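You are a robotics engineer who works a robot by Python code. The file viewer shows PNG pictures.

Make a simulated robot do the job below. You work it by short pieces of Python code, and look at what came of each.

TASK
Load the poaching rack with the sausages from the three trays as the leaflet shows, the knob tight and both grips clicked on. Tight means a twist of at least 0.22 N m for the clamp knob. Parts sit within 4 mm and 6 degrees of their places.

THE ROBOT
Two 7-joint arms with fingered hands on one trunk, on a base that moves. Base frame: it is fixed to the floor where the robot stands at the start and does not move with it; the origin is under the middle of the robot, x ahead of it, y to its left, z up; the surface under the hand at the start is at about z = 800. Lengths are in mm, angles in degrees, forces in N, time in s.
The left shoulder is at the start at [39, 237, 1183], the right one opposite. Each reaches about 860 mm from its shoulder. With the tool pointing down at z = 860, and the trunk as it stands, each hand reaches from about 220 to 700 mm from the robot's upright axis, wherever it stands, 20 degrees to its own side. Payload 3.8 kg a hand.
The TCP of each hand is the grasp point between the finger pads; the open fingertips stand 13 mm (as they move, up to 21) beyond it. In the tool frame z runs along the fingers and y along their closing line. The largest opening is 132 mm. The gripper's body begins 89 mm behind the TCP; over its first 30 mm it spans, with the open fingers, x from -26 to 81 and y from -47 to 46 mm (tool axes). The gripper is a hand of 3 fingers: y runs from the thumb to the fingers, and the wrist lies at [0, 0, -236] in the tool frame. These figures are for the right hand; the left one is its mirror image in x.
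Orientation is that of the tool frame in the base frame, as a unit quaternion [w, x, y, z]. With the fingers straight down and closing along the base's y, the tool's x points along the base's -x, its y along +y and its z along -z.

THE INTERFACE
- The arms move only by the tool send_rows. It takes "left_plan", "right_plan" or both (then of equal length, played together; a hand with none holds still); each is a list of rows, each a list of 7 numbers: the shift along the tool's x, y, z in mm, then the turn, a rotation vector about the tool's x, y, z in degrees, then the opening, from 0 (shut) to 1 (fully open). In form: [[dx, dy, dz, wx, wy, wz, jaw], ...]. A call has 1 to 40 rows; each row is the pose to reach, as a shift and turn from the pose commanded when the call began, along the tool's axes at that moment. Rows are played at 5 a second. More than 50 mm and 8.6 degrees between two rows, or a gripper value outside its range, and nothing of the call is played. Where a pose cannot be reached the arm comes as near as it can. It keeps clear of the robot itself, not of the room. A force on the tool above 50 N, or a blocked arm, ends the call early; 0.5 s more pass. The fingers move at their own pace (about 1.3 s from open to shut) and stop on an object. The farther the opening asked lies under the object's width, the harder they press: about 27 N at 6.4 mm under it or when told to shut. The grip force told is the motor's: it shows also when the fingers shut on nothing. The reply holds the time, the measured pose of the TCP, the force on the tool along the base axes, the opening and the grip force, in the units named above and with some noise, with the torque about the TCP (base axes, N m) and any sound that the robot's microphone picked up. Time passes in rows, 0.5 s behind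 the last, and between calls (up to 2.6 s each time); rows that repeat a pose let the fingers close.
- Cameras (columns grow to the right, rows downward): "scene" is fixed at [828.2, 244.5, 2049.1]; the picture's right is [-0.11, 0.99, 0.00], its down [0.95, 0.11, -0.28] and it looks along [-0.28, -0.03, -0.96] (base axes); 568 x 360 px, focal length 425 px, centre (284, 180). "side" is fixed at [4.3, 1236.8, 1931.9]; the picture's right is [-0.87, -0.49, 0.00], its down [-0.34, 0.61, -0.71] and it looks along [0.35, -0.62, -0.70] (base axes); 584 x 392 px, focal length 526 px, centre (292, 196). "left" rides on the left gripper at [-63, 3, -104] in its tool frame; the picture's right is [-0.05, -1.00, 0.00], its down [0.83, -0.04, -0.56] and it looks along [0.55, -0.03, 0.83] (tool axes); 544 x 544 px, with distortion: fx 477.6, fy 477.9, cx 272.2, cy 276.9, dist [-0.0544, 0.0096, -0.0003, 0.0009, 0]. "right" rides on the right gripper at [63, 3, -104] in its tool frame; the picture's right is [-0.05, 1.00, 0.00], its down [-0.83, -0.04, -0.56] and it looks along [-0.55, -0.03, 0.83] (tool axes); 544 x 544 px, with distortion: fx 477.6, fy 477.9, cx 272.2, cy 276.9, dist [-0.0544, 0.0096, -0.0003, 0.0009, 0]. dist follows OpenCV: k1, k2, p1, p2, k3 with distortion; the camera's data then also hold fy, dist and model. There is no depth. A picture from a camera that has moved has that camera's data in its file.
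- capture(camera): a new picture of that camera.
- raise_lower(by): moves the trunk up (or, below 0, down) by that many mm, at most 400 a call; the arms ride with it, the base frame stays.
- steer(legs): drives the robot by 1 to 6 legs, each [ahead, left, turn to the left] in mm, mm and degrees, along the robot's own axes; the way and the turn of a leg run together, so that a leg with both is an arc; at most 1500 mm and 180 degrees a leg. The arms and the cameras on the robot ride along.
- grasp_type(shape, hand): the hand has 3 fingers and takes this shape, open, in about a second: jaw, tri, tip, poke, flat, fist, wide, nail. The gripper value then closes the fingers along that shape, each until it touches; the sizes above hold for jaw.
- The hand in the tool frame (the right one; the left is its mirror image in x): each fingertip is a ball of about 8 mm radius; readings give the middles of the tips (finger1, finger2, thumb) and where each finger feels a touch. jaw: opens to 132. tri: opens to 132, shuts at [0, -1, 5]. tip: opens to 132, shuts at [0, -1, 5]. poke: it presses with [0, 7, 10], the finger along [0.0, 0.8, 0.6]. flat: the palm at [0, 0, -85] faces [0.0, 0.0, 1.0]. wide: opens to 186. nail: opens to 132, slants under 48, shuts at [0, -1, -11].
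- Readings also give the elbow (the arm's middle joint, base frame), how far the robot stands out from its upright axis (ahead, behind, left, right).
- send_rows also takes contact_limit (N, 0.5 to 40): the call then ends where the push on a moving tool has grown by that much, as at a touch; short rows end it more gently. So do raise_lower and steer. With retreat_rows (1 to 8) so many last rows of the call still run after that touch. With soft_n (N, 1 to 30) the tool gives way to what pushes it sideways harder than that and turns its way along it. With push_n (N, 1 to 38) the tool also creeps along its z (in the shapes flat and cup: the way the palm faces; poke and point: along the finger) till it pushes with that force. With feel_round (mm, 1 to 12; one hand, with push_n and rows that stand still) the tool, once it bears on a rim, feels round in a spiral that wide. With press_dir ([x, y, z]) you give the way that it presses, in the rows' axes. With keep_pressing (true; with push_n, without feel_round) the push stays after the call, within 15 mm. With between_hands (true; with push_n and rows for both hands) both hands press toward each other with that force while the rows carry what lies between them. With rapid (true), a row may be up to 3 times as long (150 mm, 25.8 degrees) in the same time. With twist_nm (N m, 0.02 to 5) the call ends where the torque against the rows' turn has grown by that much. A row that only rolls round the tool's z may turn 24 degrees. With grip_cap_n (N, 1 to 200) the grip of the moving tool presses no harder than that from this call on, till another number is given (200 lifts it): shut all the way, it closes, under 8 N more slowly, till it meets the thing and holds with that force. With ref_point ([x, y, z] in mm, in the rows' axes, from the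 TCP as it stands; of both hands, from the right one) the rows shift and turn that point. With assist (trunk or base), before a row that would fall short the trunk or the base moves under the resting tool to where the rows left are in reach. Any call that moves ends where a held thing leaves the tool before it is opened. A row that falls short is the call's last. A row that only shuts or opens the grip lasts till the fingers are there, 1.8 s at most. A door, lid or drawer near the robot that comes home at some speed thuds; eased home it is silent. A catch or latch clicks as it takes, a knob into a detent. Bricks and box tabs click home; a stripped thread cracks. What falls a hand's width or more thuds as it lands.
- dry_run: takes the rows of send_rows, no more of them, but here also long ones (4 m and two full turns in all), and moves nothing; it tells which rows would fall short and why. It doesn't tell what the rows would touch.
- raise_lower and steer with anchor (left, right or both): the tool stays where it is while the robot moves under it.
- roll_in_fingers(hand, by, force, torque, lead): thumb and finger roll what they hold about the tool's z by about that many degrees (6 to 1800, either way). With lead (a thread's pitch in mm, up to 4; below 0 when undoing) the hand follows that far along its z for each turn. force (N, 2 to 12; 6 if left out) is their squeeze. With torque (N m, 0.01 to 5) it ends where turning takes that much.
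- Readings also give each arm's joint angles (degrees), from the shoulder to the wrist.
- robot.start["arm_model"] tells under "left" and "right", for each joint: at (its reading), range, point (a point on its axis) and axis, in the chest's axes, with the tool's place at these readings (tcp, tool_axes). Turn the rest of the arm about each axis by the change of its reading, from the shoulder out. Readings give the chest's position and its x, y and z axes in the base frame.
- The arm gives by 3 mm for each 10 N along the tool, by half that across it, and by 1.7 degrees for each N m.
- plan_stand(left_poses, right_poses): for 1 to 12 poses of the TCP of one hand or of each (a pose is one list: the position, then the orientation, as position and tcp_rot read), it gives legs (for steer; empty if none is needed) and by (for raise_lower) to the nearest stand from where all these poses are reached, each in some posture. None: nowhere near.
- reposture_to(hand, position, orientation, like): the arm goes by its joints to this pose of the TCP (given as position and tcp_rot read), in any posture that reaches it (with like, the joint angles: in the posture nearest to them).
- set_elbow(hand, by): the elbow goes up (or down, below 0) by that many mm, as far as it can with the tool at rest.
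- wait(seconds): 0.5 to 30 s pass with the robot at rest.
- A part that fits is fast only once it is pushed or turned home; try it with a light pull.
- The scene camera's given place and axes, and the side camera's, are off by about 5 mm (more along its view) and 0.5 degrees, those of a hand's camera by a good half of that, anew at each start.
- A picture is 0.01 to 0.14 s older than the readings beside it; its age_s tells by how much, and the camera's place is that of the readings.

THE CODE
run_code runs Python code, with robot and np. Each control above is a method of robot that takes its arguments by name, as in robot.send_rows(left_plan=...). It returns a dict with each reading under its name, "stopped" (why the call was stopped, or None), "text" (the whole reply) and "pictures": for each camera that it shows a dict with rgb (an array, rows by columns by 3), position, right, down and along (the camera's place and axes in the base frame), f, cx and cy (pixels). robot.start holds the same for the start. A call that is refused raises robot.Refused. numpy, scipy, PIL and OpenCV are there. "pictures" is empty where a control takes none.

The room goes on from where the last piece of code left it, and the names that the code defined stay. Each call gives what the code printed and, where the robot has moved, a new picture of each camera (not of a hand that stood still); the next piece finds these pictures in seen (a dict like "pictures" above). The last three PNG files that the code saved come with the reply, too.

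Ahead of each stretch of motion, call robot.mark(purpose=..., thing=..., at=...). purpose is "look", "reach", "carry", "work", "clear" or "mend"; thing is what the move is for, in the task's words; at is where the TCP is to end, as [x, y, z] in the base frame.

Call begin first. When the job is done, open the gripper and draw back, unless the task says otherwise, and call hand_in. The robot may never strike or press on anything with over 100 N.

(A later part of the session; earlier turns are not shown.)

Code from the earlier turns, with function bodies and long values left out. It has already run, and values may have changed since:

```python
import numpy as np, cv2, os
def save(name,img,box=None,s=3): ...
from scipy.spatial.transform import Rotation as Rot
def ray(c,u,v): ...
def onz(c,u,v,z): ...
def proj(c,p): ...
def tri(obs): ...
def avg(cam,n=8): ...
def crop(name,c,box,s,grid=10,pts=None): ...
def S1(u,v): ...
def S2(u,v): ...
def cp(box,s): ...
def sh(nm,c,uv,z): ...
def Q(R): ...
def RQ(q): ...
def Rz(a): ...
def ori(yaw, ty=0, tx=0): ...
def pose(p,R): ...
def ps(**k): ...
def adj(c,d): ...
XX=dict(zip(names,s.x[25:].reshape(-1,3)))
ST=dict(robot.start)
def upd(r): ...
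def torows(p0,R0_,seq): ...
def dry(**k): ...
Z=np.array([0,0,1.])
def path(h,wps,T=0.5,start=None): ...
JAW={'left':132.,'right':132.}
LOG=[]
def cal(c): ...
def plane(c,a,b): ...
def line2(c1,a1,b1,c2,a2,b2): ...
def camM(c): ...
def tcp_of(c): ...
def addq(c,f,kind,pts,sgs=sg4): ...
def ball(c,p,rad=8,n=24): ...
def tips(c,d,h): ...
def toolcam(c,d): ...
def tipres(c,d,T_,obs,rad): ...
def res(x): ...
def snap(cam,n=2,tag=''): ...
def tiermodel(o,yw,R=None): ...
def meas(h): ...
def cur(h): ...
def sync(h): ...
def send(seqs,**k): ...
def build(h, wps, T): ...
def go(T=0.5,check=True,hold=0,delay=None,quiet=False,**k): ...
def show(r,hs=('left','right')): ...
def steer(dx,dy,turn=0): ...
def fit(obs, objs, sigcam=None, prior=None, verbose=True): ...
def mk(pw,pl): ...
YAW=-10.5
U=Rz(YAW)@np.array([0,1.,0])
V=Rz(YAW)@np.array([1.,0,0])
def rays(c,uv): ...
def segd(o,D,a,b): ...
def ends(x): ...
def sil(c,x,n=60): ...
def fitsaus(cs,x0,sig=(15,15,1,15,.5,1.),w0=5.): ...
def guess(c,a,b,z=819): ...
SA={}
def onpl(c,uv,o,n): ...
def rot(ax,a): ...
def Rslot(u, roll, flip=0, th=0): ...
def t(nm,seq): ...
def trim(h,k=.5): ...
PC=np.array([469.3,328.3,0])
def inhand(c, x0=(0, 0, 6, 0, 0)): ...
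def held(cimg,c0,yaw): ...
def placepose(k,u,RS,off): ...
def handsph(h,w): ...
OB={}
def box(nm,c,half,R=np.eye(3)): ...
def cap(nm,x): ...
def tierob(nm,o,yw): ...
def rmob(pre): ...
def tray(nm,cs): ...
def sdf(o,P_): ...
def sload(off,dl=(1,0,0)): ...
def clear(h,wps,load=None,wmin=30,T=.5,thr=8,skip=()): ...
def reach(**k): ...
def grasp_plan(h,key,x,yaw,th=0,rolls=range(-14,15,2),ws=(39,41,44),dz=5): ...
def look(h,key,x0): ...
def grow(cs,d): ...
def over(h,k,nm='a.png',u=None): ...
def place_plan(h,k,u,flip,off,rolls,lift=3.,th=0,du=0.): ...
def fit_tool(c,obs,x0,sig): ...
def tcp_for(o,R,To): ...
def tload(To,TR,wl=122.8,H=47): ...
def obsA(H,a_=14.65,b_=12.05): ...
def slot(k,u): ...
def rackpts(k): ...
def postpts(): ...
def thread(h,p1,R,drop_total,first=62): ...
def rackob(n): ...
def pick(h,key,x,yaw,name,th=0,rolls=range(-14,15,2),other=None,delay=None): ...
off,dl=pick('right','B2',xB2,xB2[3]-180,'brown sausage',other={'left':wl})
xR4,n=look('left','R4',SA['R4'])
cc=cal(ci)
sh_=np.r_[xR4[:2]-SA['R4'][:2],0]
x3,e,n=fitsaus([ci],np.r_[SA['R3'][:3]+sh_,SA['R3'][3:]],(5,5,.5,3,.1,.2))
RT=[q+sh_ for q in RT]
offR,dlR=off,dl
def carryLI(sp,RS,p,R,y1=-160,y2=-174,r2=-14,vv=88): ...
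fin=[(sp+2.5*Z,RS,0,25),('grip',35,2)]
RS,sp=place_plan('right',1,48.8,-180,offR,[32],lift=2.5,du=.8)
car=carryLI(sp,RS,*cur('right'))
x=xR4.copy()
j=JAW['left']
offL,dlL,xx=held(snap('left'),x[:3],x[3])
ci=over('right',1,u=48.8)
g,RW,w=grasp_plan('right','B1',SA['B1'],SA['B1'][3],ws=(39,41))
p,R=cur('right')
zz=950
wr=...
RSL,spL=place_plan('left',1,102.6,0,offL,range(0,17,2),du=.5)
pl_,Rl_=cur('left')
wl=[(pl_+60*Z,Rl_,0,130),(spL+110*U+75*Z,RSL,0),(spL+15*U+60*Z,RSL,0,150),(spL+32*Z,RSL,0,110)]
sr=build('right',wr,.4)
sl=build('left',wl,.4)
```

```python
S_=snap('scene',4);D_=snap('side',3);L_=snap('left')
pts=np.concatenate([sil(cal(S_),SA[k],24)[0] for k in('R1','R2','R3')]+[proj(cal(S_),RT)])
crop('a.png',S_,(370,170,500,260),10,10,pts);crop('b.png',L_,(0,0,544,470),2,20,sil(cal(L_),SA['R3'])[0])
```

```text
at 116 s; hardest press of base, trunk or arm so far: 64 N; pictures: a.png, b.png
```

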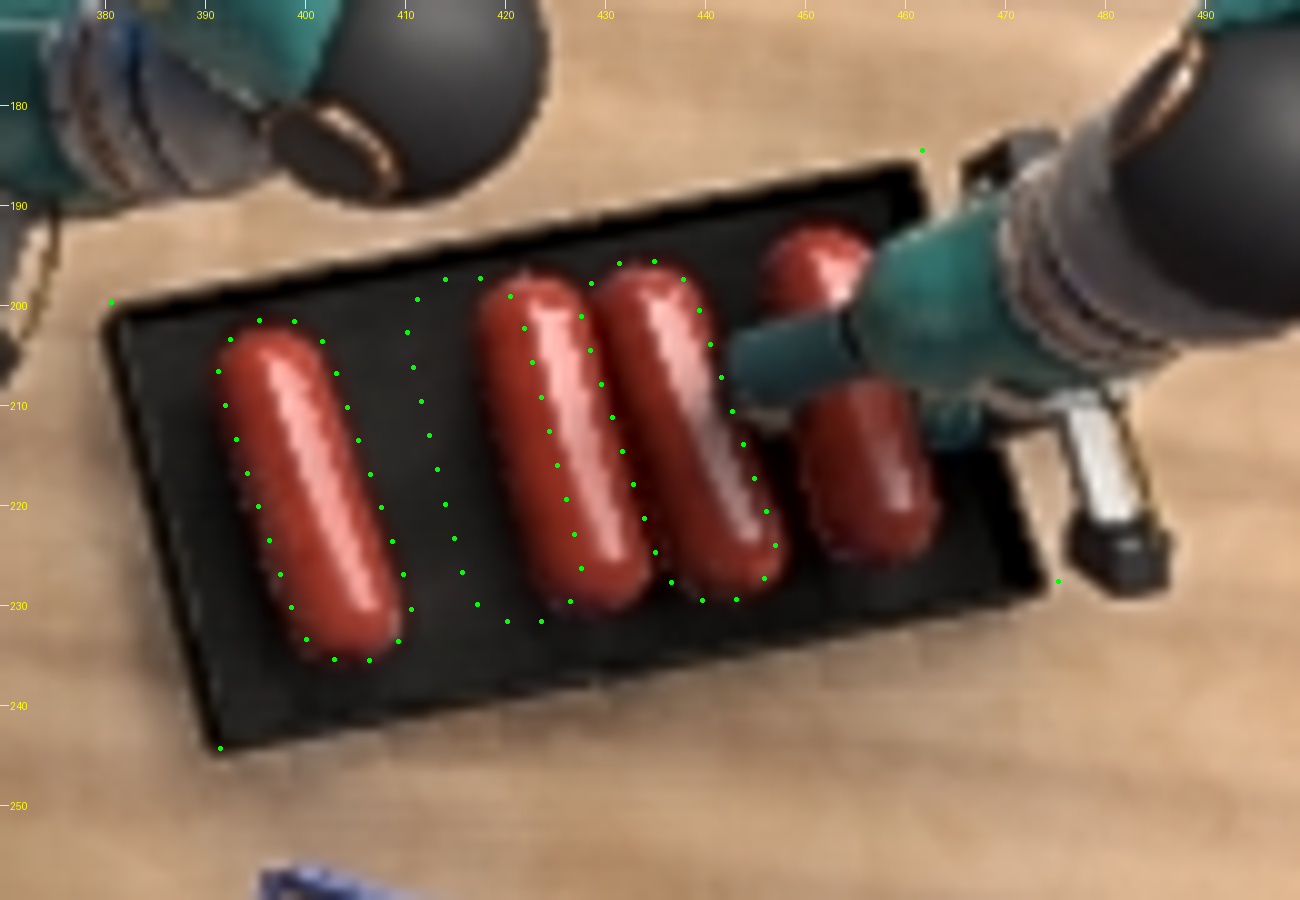

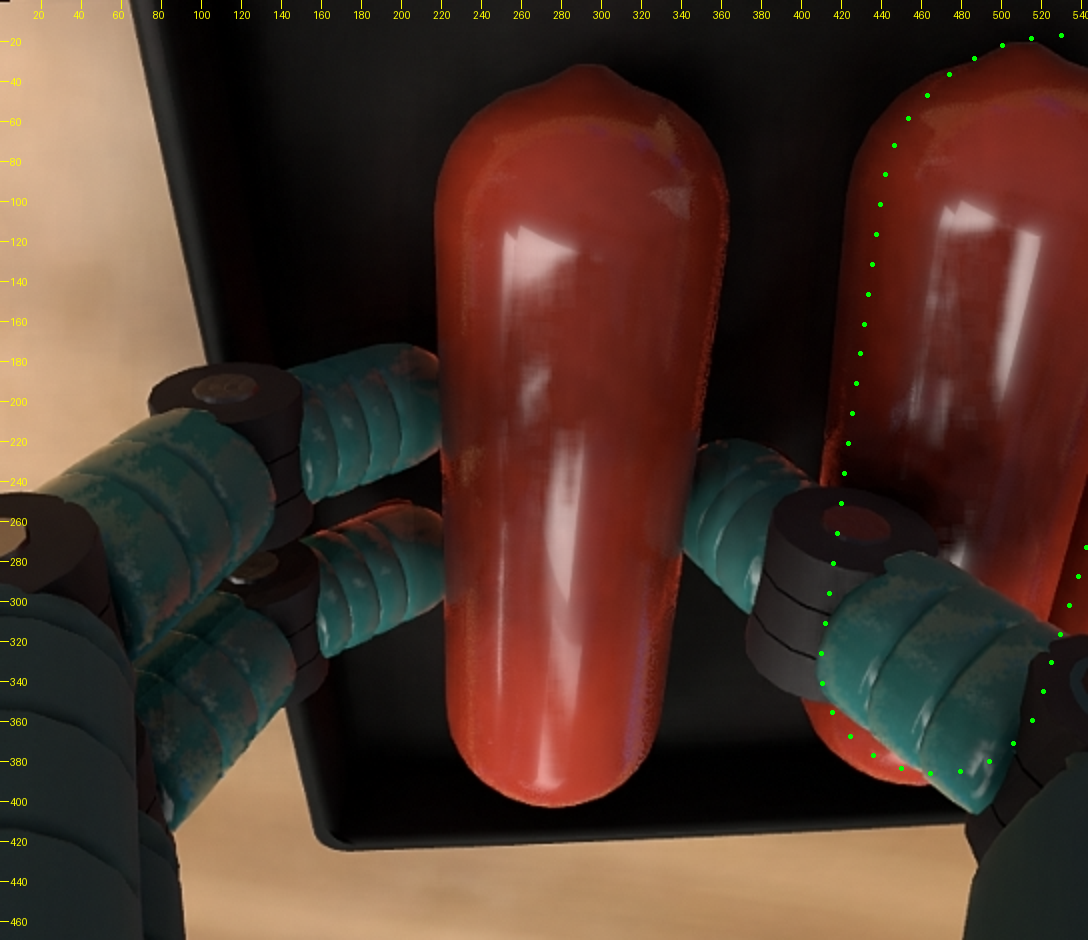

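```python
def torows(p0,R0_,seq):
    rows=[];prev=np.zeros(3)
    for p,R,j in seq:
        w=Rot.from_matrix(R0_.T@R).as_rotvec();a=np.linalg.norm(w)
        if a>1e-6: w=min([w*(1+k*2*np.pi/a) for k in(-1,0,1)],key=lambda q:np.linalg.norm(q-prev))
        prev=w;rows.append([*map(float,R0_.T@(np.array(p)-p0)),*map(float,np.degrees(w)),float(np.clip(j,0,1))])
    return rows
trim('left',.4);pl_,Rl_=cur('left')
wl=[(pl_+60*Z,Rl_,0,130),(spL+110*U+75*Z,RSL,0),(spL+15*U+60*Z,RSL,0,150),(spL+32*Z,RSL,0,110)]
ok=reach(right=wr,left=[('grip',0,9)]+wl)
rows=np.array(torows(*cur('right'),build('right',wr,.4)));print(np.linalg.norm(np.diff(rows[:,3:6],axis=0),axis=1).round(1))
if ok:
    robot.mark(purpose='carry',thing='red sausage',at=spL.tolist())
    r=go(right=wr,left=wl,delay={'left':12},T=.4)
    xB1,n=look('right','B1',SA['B1']);ci=over('left',1)
```

```text
every row is in reach
[0.  0.  0.5 3.8 7.2 7.7 7.7 7.7 7.7 7.4 7.7 7.9 8.  8.  8.  8.  8.  8.  8.  8.  8.  8.1 8.1 8.1 8.1 8.2 8.2 8.3 8.  4.7 0.8 0. ]
rows 33
t 123.0 stopped: None
left [490.6, 432.2, 911.7] F [-0.7, -0.3, 0.6] M [-0.01, -0.02, 0.03] w 28.3 g 12.2 q [82.0, 54.0, -67.0, 102.0, -90.0, 82.0, -36.0] elb [339.0, 722.0, 1155.0]
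right [445.7, -114.7, 876.4] F [-0.5, -1.1, 0.1] M [0.01, -0.01, 0.01] w 39.3 g 0.1 q [98.0, 88.0, -108.0, 108.0, 88.0, -66.0, -50.0] elb [218.0, -204.0, 1253.0]
   left_touch : [[-11.2, 15.8, 5.1], [10.9, 14.3, 5.2], [0.0, -16.8, 4.4]]
  err left [1.8 1.4 0.1]
  err right [-2.6  0.1  0.3]
B1 seen [ 448.2 -124.1  818.1    0.4   16.5   35.3] 0.31 60 shift [-0.2  0.6]
at 123 s; hardest press of base, trunk or arm so far: 64 N; pictures: scene, right, left, side, look.png, a.png
```

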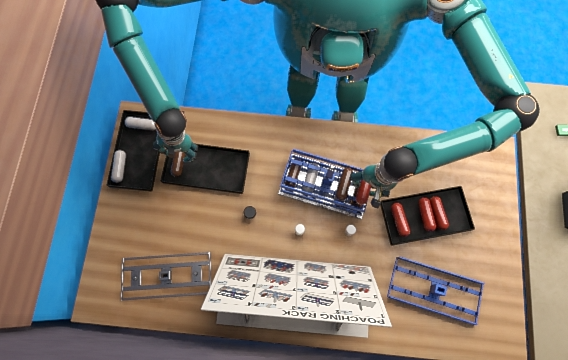

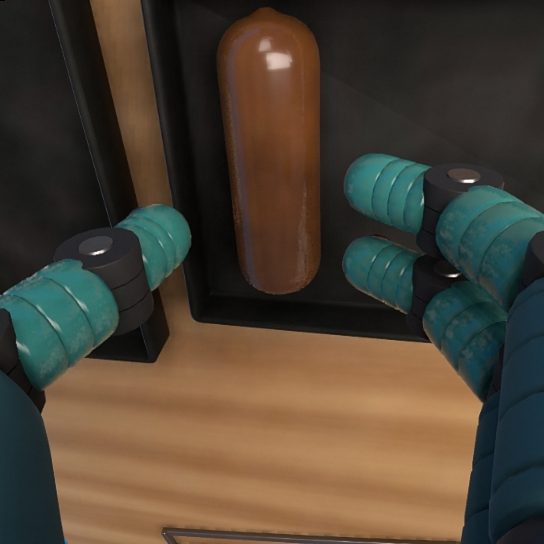

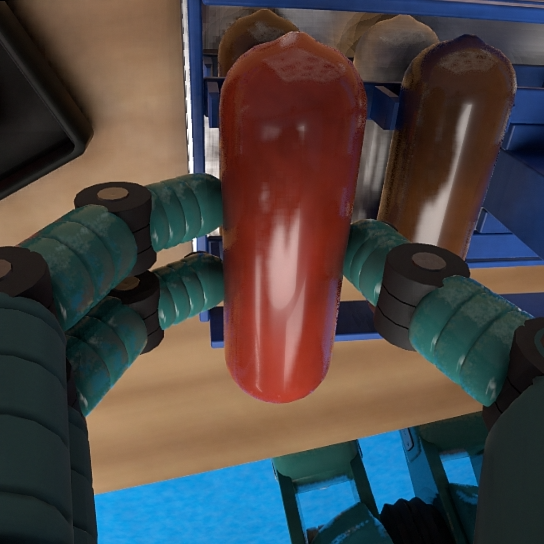

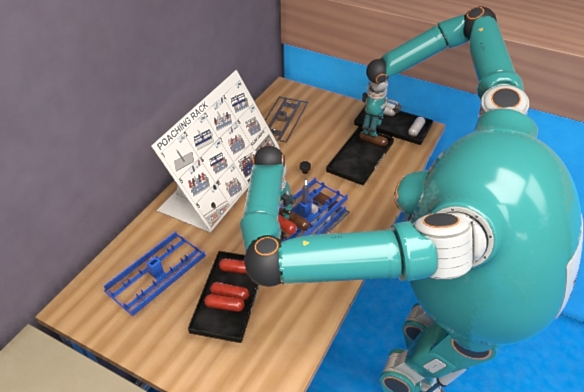

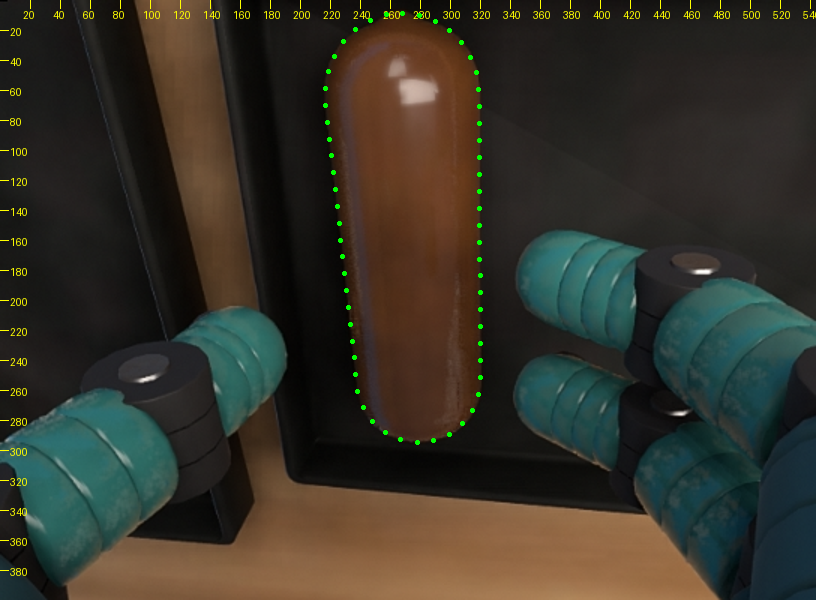

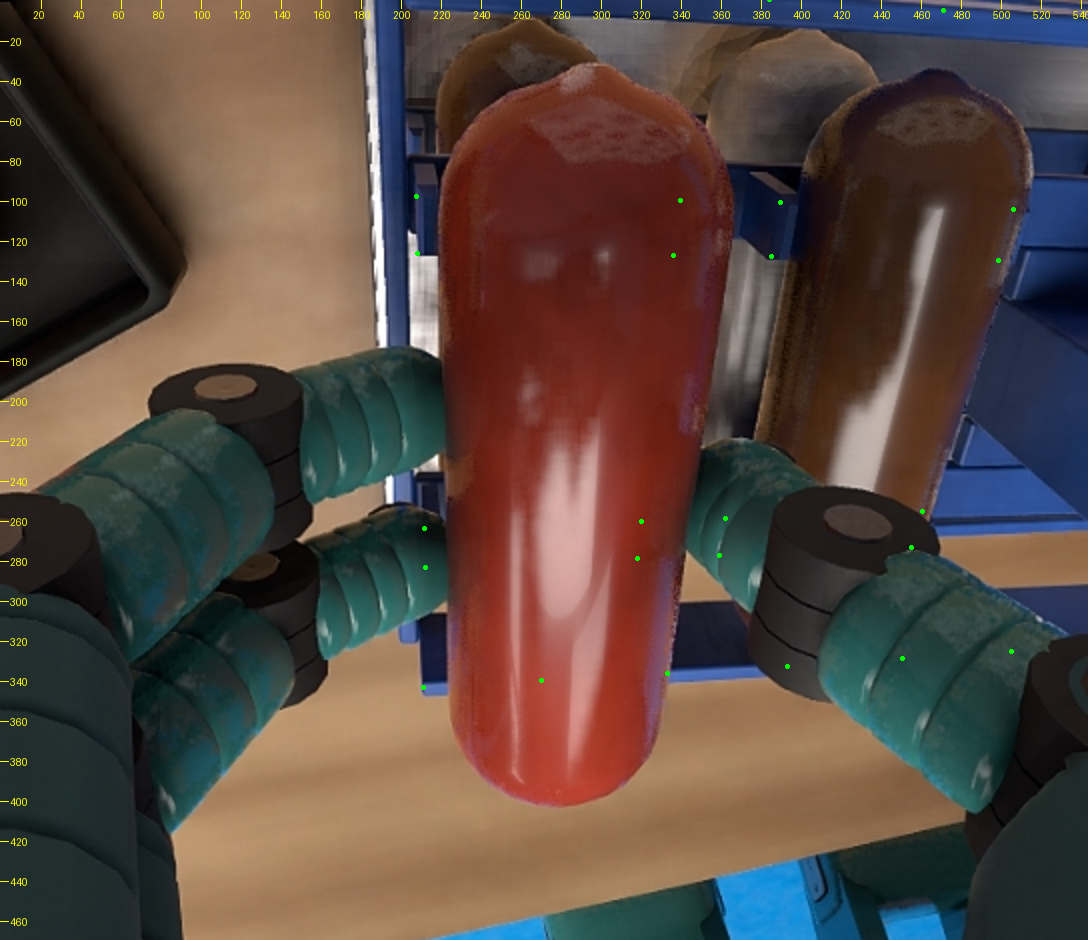

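```python
trim('left',.5)
r=go(left=[(spL-.8*U-.5*V+3*Z,RSL,0,25),('grip',36,2)],T=0.2,contact_limit=5)
ci=over('left',1,u=102.6);cap('s1LO',np.r_[slot(1,102.6),YAW,16.5,35.3])
assert not r['stopped']
S_=snap('scene',4)
g6=cp((370,170),10)
for k,a,b in(('R1',(262,325),(352,660)),('R2',(520,270),(600,612)),('R3',(635,262),(735,600))):
    x,e,n=fitsaus([S_],guess(S_,g6(*a),g6(*b)),(8,8,.3,5,.3,.5),w0=4);x[:3]+=sh_;x[2]=820;x[5]=35.3;print(k,x.round(1),e,n);SA[k]=x;cap(k,x)
g,RW,w=grasp_plan('left','R1',SA['R1'],SA['R1'][3],ws=(39,41))
p,R=cur('left')
wl=[(p-26*R[:,2],R,w+1,70),(p+25*U+50*Z,R,w+1,140),(g+np.array([-8,-15,95]),RW,w+1),(g-52*RW[:,2],RW,w+1,140)]
a=clear('left',wl,T=.4,thr=15);ok=reach(left=wl);assert ok
offR,dlR=pick('right','B1',xB1,xB1[3],'brown sausage',other={'left':wl})
xR1,n=look('left','R1',SA['R1'])
```

```text
rows 9
t 125.3 stopped: None
left [489.7, 432.7, 881.3] F [-0.3, 0.3, 0.2] M [0.0, -0.03, -0.01] w 34.7 g 0.1 q [80.0, 53.0, -69.0, 101.0, -93.0, 80.0, -36.0] elb [339.0, 718.0, 1141.0]
   left_mean force : [-0.24, -0.5, 0.11]
   right_mean force : [0.02, -0.3, 0.12]
  err left [ 1.5  2.6 -1.3]
R1 [547.4 554.5 820.   19.6  16.5  35.3] 0.34318030725938653 56
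R2 [522.3 631.7 820.   16.   16.2  35.3] 0.6055335172623384 57
R3 [514.  666.1 820.   19.3  16.5  35.3] 0.32717433251169464 34
grasp R1 clear 4.0 roll 2 open 41 shift 0
clear 11 rows [(2.3, 'hand', 's1LO', 1), (2.7, 'hand', 's1LI', 1), (3.8, 'hand', 'T1 pin1_121', 1), (3.9, 'hand', 'T1 pin-1_121', 1), (11.5, 'hand', 'T1 rail-1', 1), (11.5, 'hand', 'T1 rail1', 1)]
every row is in reach
grasp B1 clear 2.9 roll 6 open 37 shift 0
rows 11
t 127.9 stopped: None
left [549.0, 556.7, 878.3] F [-0.3, -0.1, 0.2] M [0.0, -0.01, -0.01] w 41.0 g 0.0 q [78.0, 60.0, -69.0, 89.0, -94.0, 81.0, -25.0] elb [316.0, 755.0, 1150.0]
right [447.9, -123.1, 824.9] F [0.5, 0.9, 1.1] M [-0.01, -0.04, 0.0] w 29.4 g 12.0 q [92.0, 85.0, -110.0, 102.0, 90.0, -56.0, -54.0] elb [226.0, -202.0, 1236.0]
   right_touch : [[12.2, 17.1, 4.3], [-11.7, 17.0, 5.9], [0.2, -15.4, 3.3]]
  err left [2.3 0.3 1.3]
  err right [-0.3  0.5  0.7]
held [ 449.3 -123.1  820.3    0.4   16.5   35.3] 0.23 50 tool [-0.9 -0.2  3.6] [ 1.     0.001 -0.006]
R1 seen [549.8 553.4 820.2  20.1  16.5  35.3] 0.3 60 shift [ 2.4 -1.1]
at 128 s; hardest press of base, trunk or arm so far: 64 N; pictures: scene, right, left, side, a.png, look.png
```

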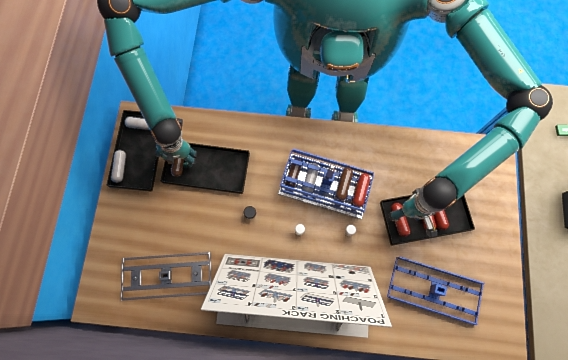

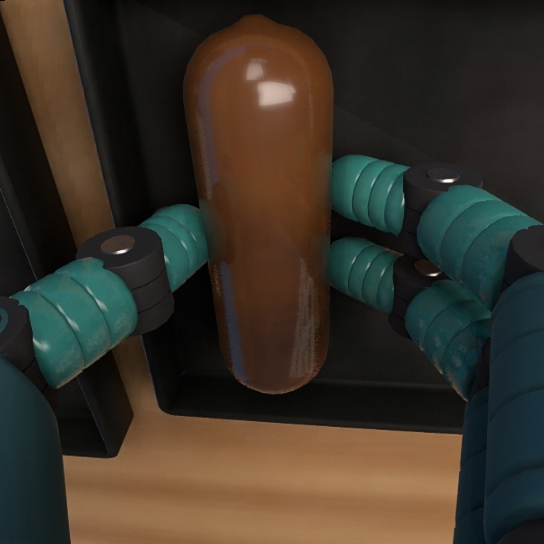

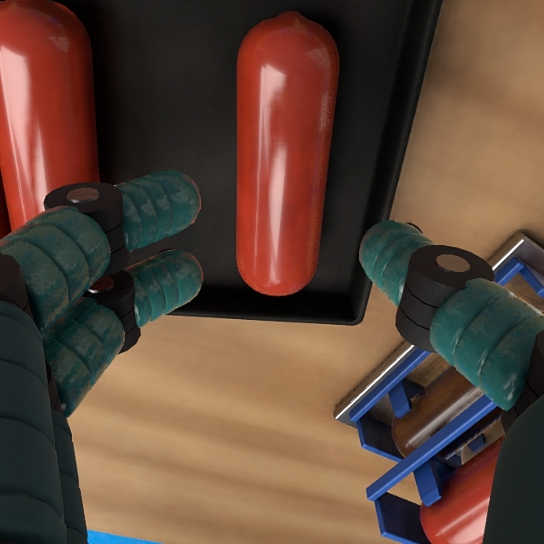

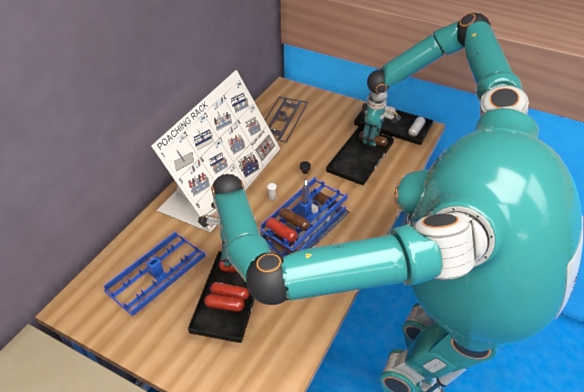

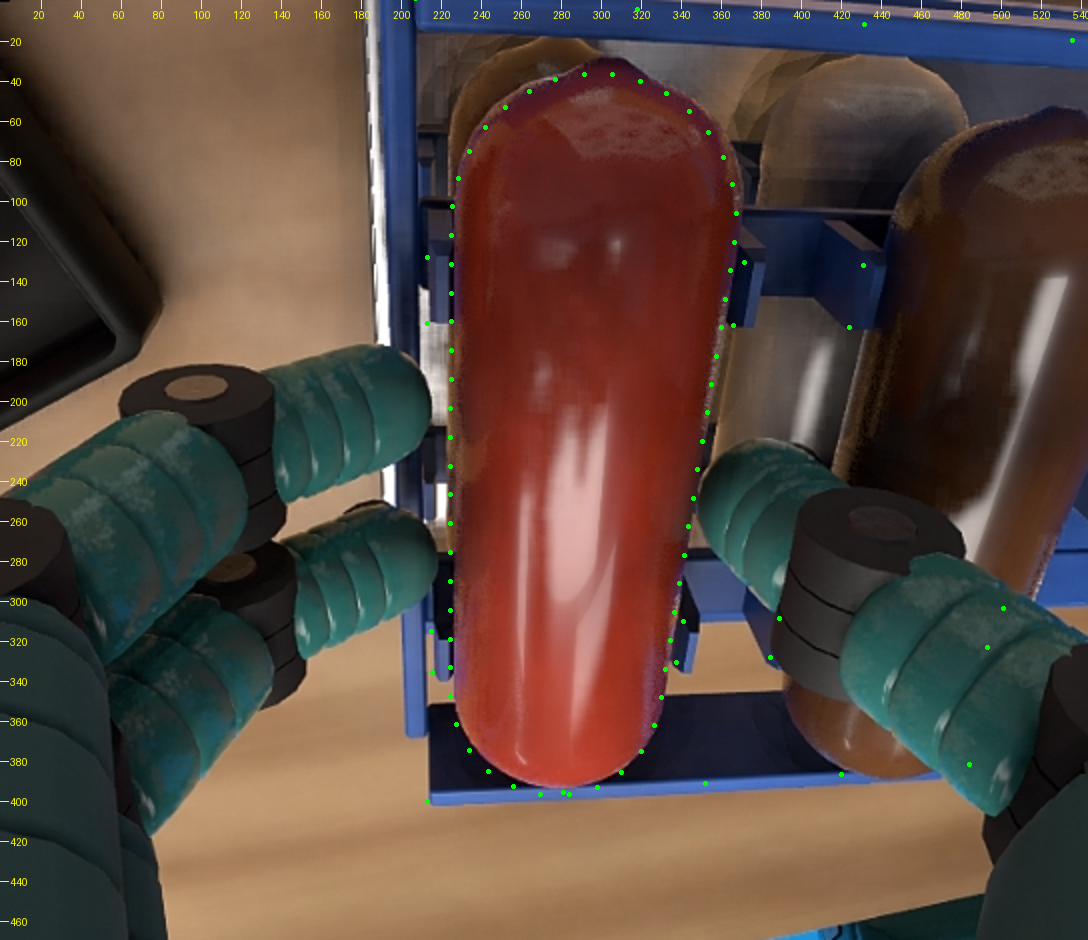

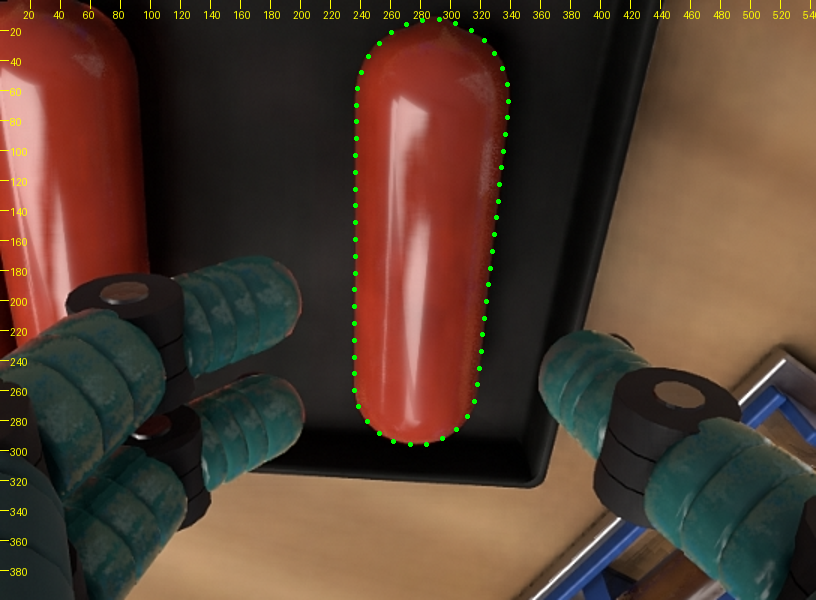

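```python
RS,sp=place_plan('right',1,-48.8,0,offR,[-32],lift=2.5,du=-.8)
p,R=cur('right')
car=[(p+60*Z,R,0,130),(sp-150*U+70*Z,rot(V,18)@ori(-6),0),(sp-35*U+62*Z,RS,0,170),(sp+32*Z,RS,0,110)];fin=[(sp+2.5*Z,RS,0,25),('grip',35.5,2)]
a=clear('right',car+fin,sload(offR,dlR),thr=15,skip=('btray','table'))
trim('left',.8);x=xR1.copy();x[2]=(x[2]+820.3)/2
RT[0]=RT[0]+[2,-1,0];RT[3]=RT[3]+[2,-1,0];tray('rtray',grow(RT,1.0))
g,RW,w=grasp_plan('left','R1',x,x[3],0,ws=(ST['left_width']-1.5,));j=JAW['left']
wl=[(g-22*RW[:,2],RW,j,70),(g,RW,j,35),('grip',0,2)]
assert reach(right=car+fin,left=wl) and a>-1
robot.mark(purpose='carry',thing='brown sausage',at=sp.tolist())
r=go(right=car,left=wl,grip_cap_n=12)
offL,dlL,xx=held(snap('left'),x[:3],x[3]);OB.pop('R1')
ci=over('right',1)
```

```text
place clear 3.0 roll -32 (T1 hub)
clear 25 rows [(0.4, 'load', 'T1 pin-1_-68', 23), (0.5, 'load', 'T1 pin1_-68', 25), (1.9, 'load', 'T1 pin1_-29', 25), (2.0, 'load', 'T1 pin-1_-29', 23), (2.3, 'load', 'T1 rail1', 23), (2.6, 'hand', 'T1 hub', 24), (2.6, 'load', 'T1 rail-1', 23), (3.5, 'load', 'T1 wall1', 23), (3.6, 'load', 'T1 wall-1', 25), (8.7, 'hand', 'T1 pin-1_-29', 23)]
grasp R1 clear 3.8 roll 0 open 39 shift 0
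every row is in reach
rows 17
t 131.7 stopped: None
left [549.5, 553.7, 822.6] F [-0.8, 0.4, -0.2] M [-0.01, -0.01, -0.01] w 29.4 g 12.0 q [76.0, 56.0, -72.0, 86.0, -98.0, 78.0, -24.0] elb [325.0, 737.0, 1126.0]
right [458.7, 277.7, 911.4] F [-0.3, 0.1, -0.6] M [0.05, -0.04, 0.01] w 29.4 g 11.3 q [100.0, 60.0, -98.0, 115.0, 94.0, -34.0, -7.0] elb [339.0, -101.0, 1233.0]
   left_touch : [[-12.0, 16.8, 4.6], [11.1, 16.8, 5.3], [-0.1, -16.1, 4.3]]
   right_touch : [[11.2, 17.8, 5.2], [-11.4, 17.2, 6.5], [-0.3, -16.0, 2.9]]
  err left [-0.3  0.3 -2.6]
  err right [-0.4 -0.3  0.6]
held [549.3 554.8 822.5  20.7  16.5  35.3] 0.44 53 tool [-1.7  0.3  0.4] [ 1.    -0.011 -0.001]
at 132 s; hardest press of base, trunk or arm so far: 64 N; pictures: scene, right, left, side, a.png
```

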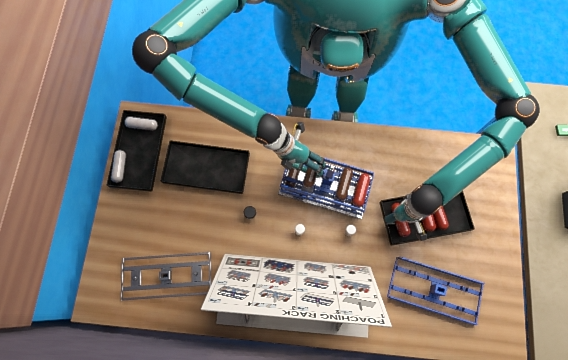

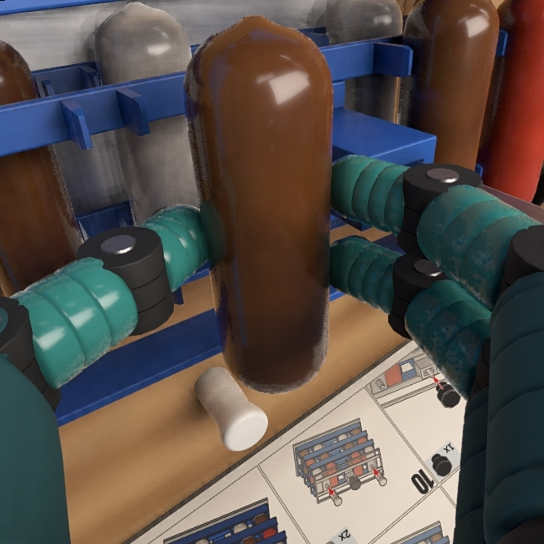

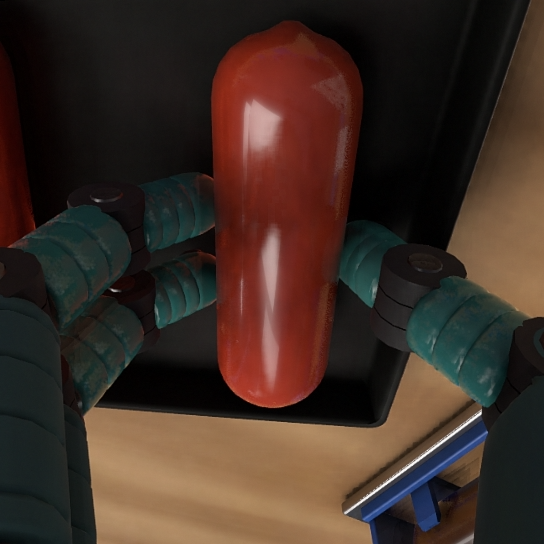

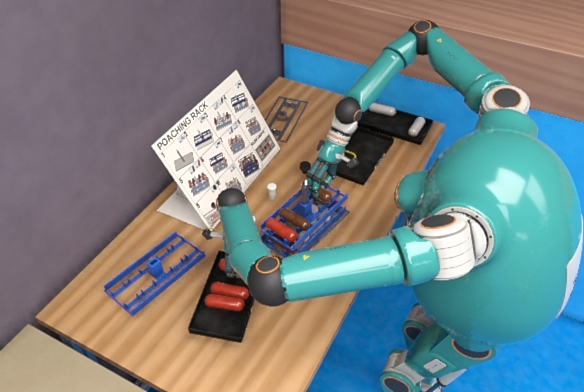

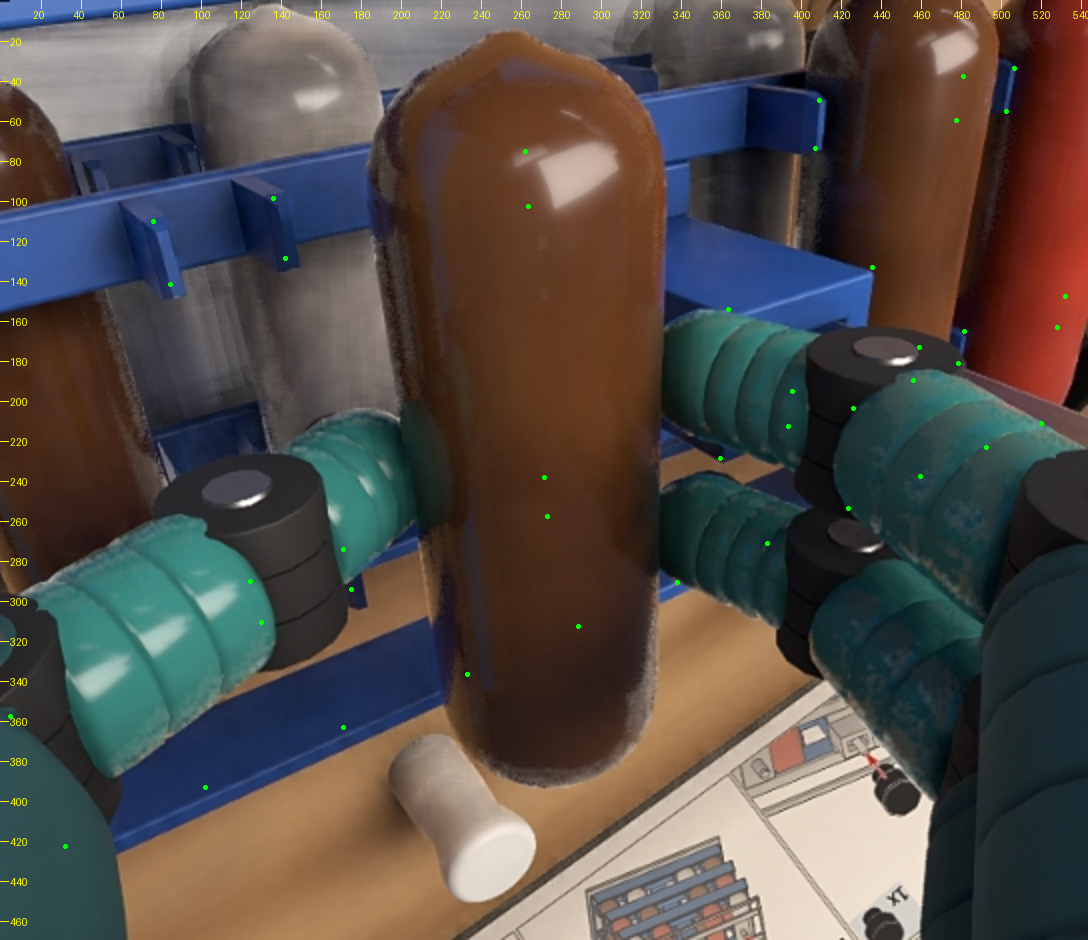

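```python
trim('right',.4)
r=go(right=[(sp+1.0*V+3.3*Z,RS,0,25),('grip',35.5,2)],T=0.2,contact_limit=5)
ci=over('right',1,u=-48.8);cap('s1RI',np.r_[slot(1,-48.8),YAW,16.5,35.3])
assert not r['stopped']
tray('wtray',grow([XX[k] for k in('wt1','wt2','wt3','wt4')],2.3))
g,RW,w=grasp_plan('right','W1',SA['W1'],SA['W1'][3]-180,ws=(39,41))
p,R=cur('right')
wr=[(p-30*R[:,2],R,w+1,70),(p-60*R[:,2]-25*U+12*Z,R,w+1,160),(np.array([400,0,955]),ori(-50),w+1),(g+np.array([0,25,90]),RW,w+1),(g-52*RW[:,2],RW,w+1,140)]
a=clear('right',wr,T=.4,thr=15)
RSL,spL=place_plan('left',1,-102.6,0,offL,range(-18,1,2),lift=3.5,du=-.5)
trim('left',.5);pl_,Rl_=cur('left');zz=960
wl=[(pl_+60*Z,Rl_,0,130),(PC+160*U-30*V+zz*Z,ori(0),0),(PC-85*V+45*U+zz*Z,ori(YAW),0),(PC-85*V-60*U+zz*Z,ori(YAW),0),(spL-10*V+60*Z,RSL,0,170),(spL+32*Z,RSL,0,110)]
b=clear('left',wl+[(spL+3.5*Z,RSL,0,25),('grip',36,2)],sload(offL,dlL),T=.4,thr=15,skip=('table','rtray'))
def hands(wr,wl,dr=0,dl=0,T=.4):
    sr=build('right',wr,T);sl=build('left',wl,T);ds=[]
    for i in range(max(len(sr)+dr,len(sl)+dl)):
        a_=sr[int(np.clip(i-dr,0,len(sr)-1))];b_=sl[int(np.clip(i-dl,0,len(sl)-1))];A=handsph('right',40);B=handsph('left',40)
        PA=a_[0]+A[:,:3]@a_[1].T;PB=b_[0]+B[:,:3]@b_[1].T;ds.append((np.linalg.norm(PA[:,None]-PB[None],axis=2)-A[:,3:]-B[:,3]).min())
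    print('hands apart',round(min(ds)));return min(ds)
hd=hands(wr,wl);ok=reach(right=wr,left=wl)
```

```text
rows 9
t 134.4 stopped: None
right [461.1, 277.2, 882.7] F [0.0, 0.4, 0.6] M [0.03, -0.03, 0.03] w 34.2 g 0.1 q [98.0, 58.0, -100.0, 113.0, 91.0, -32.0, -6.0] elb [343.0, -95.0, 1218.0]
   left_mean force : [0.27, 0.41, 0.06]
   left_touch : [[-11.5, 16.8, 5.0], [11.6, 16.7, 4.8], [-0.2, -15.9, 4.1]]
   right_mean force : [0.06, 0.01, 0.5]
  err right [ 1.  -0.6  0.6]
grasp W1 clear 3.4 roll 10 open 39 shift 0
clear 20 rows [(0.8, 'hand', 's1RI', 1), (3.3, 'hand', 'T1 hub', 1), (10.0, 'hand', 'post', 1), (12.4, 'hand', 'T1 pin1_-29', 1), (12.5, 'hand', 'T1 pin-1_-29', 1), (13.2, 'hand', 'T1 pin1_-83', 1), (13.4, 'hand', 'T1 pin-1_-83', 1), (14.0, 'hand', 'T1 pin1_-68', 1), (14.1, 'hand', 'T1 rail1', 1), (14.2, 'hand', 'T1 pin-1_-68', 1)]
place clear 4.0 roll -18 (s1RI)
clear 25 rows [(0.6, 'load', 'T1 pin-1_-121', 25), (1.1, 'load', 'T1 pin1_-121', 23), (1.6, 'load', 'T1 pin1_-83', 25), (2.1, 'load', 'T1 pin-1_-83', 25), (2.7, 'hand', 'T1 pin-1_-83', 23), (3.4, 'hand', 's1RI', 25), (3.4, 'load', 'T1 rail-1', 23), (3.6, 'load', 'T1 rail1', 25), (3.6, 'load', 'T1 wall-1', 23), (3.7, 'load', 'T1 wall1', 25)]
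hands apart 176
every row is in reach
at 134 s; hardest press of base, trunk or arm so far: 64 N; pictures: scene, right, side, a.png
```

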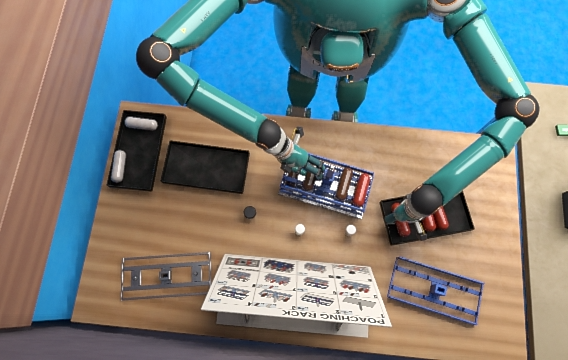

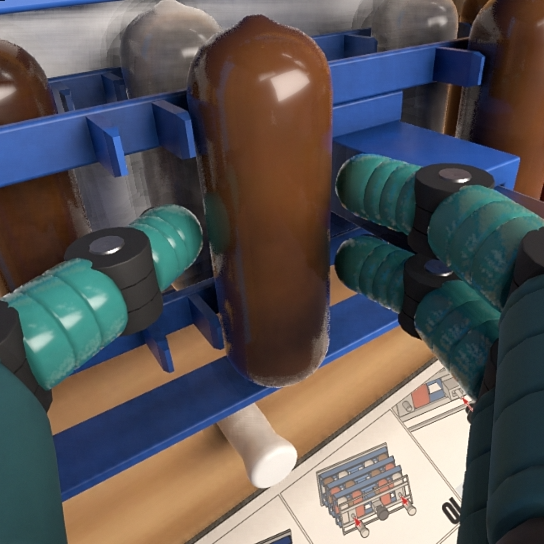

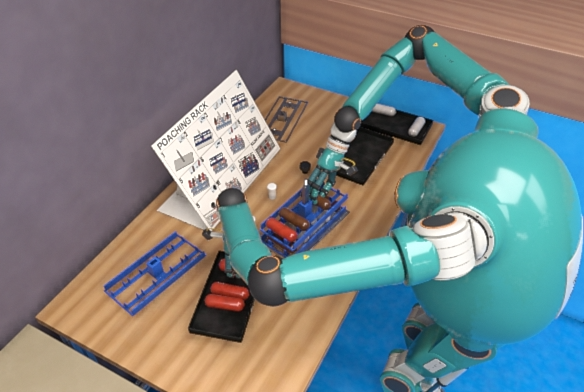

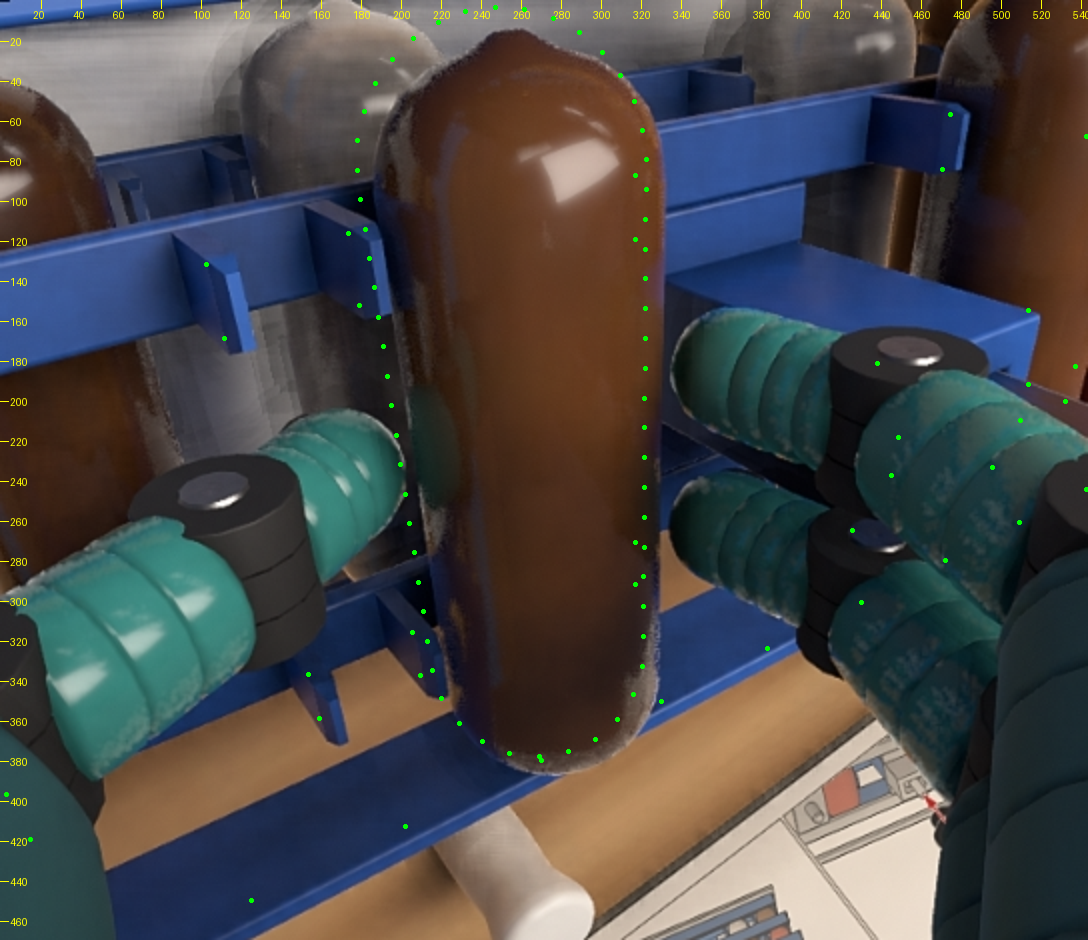

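```python
robot.mark(purpose='carry',thing='red sausage',at=spL.tolist())
r=go(right=wr,left=wl,T=.4)
xW1,n=look('right','W1',SA['W1']);ci=over('left',1)
```

```text
rows 20
t 139.0 stopped: None
left [449.5, 228.9, 905.5] F [-0.1, -0.9, -1.0] M [0.0, -0.01, 0.0] w 29.3 g 11.6 q [102.0, 7.0, -82.0, 70.0, -94.0, 99.0, -17.0] elb [371.0, 449.0, 1175.0]
right [351.8, -263.6, 876.2] F [0.4, -0.7, 0.8] M [0.01, 0.0, 0.0] w 39.7 g 0.0 q [96.0, 102.0, -118.0, 91.0, 109.0, -67.0, -0.0] elb [138.0, -230.0, 1263.0]
   left_touch : [[-12.2, 17.2, 5.9], [11.4, 17.2, 4.6], [0.3, -16.2, 3.7]]
  err left [ 0.7  2.  -2.4]
  err right [-0.1 -0.2  0.1]
W1 seen [ 342.2 -261.7  819.1   89.3   16.5   35.3] 0.21 50 shift [0.3 1.5]
at 139 s; hardest press of base, trunk or arm so far: 64 N; pictures: scene, right, left, side, look.png, a.png
```

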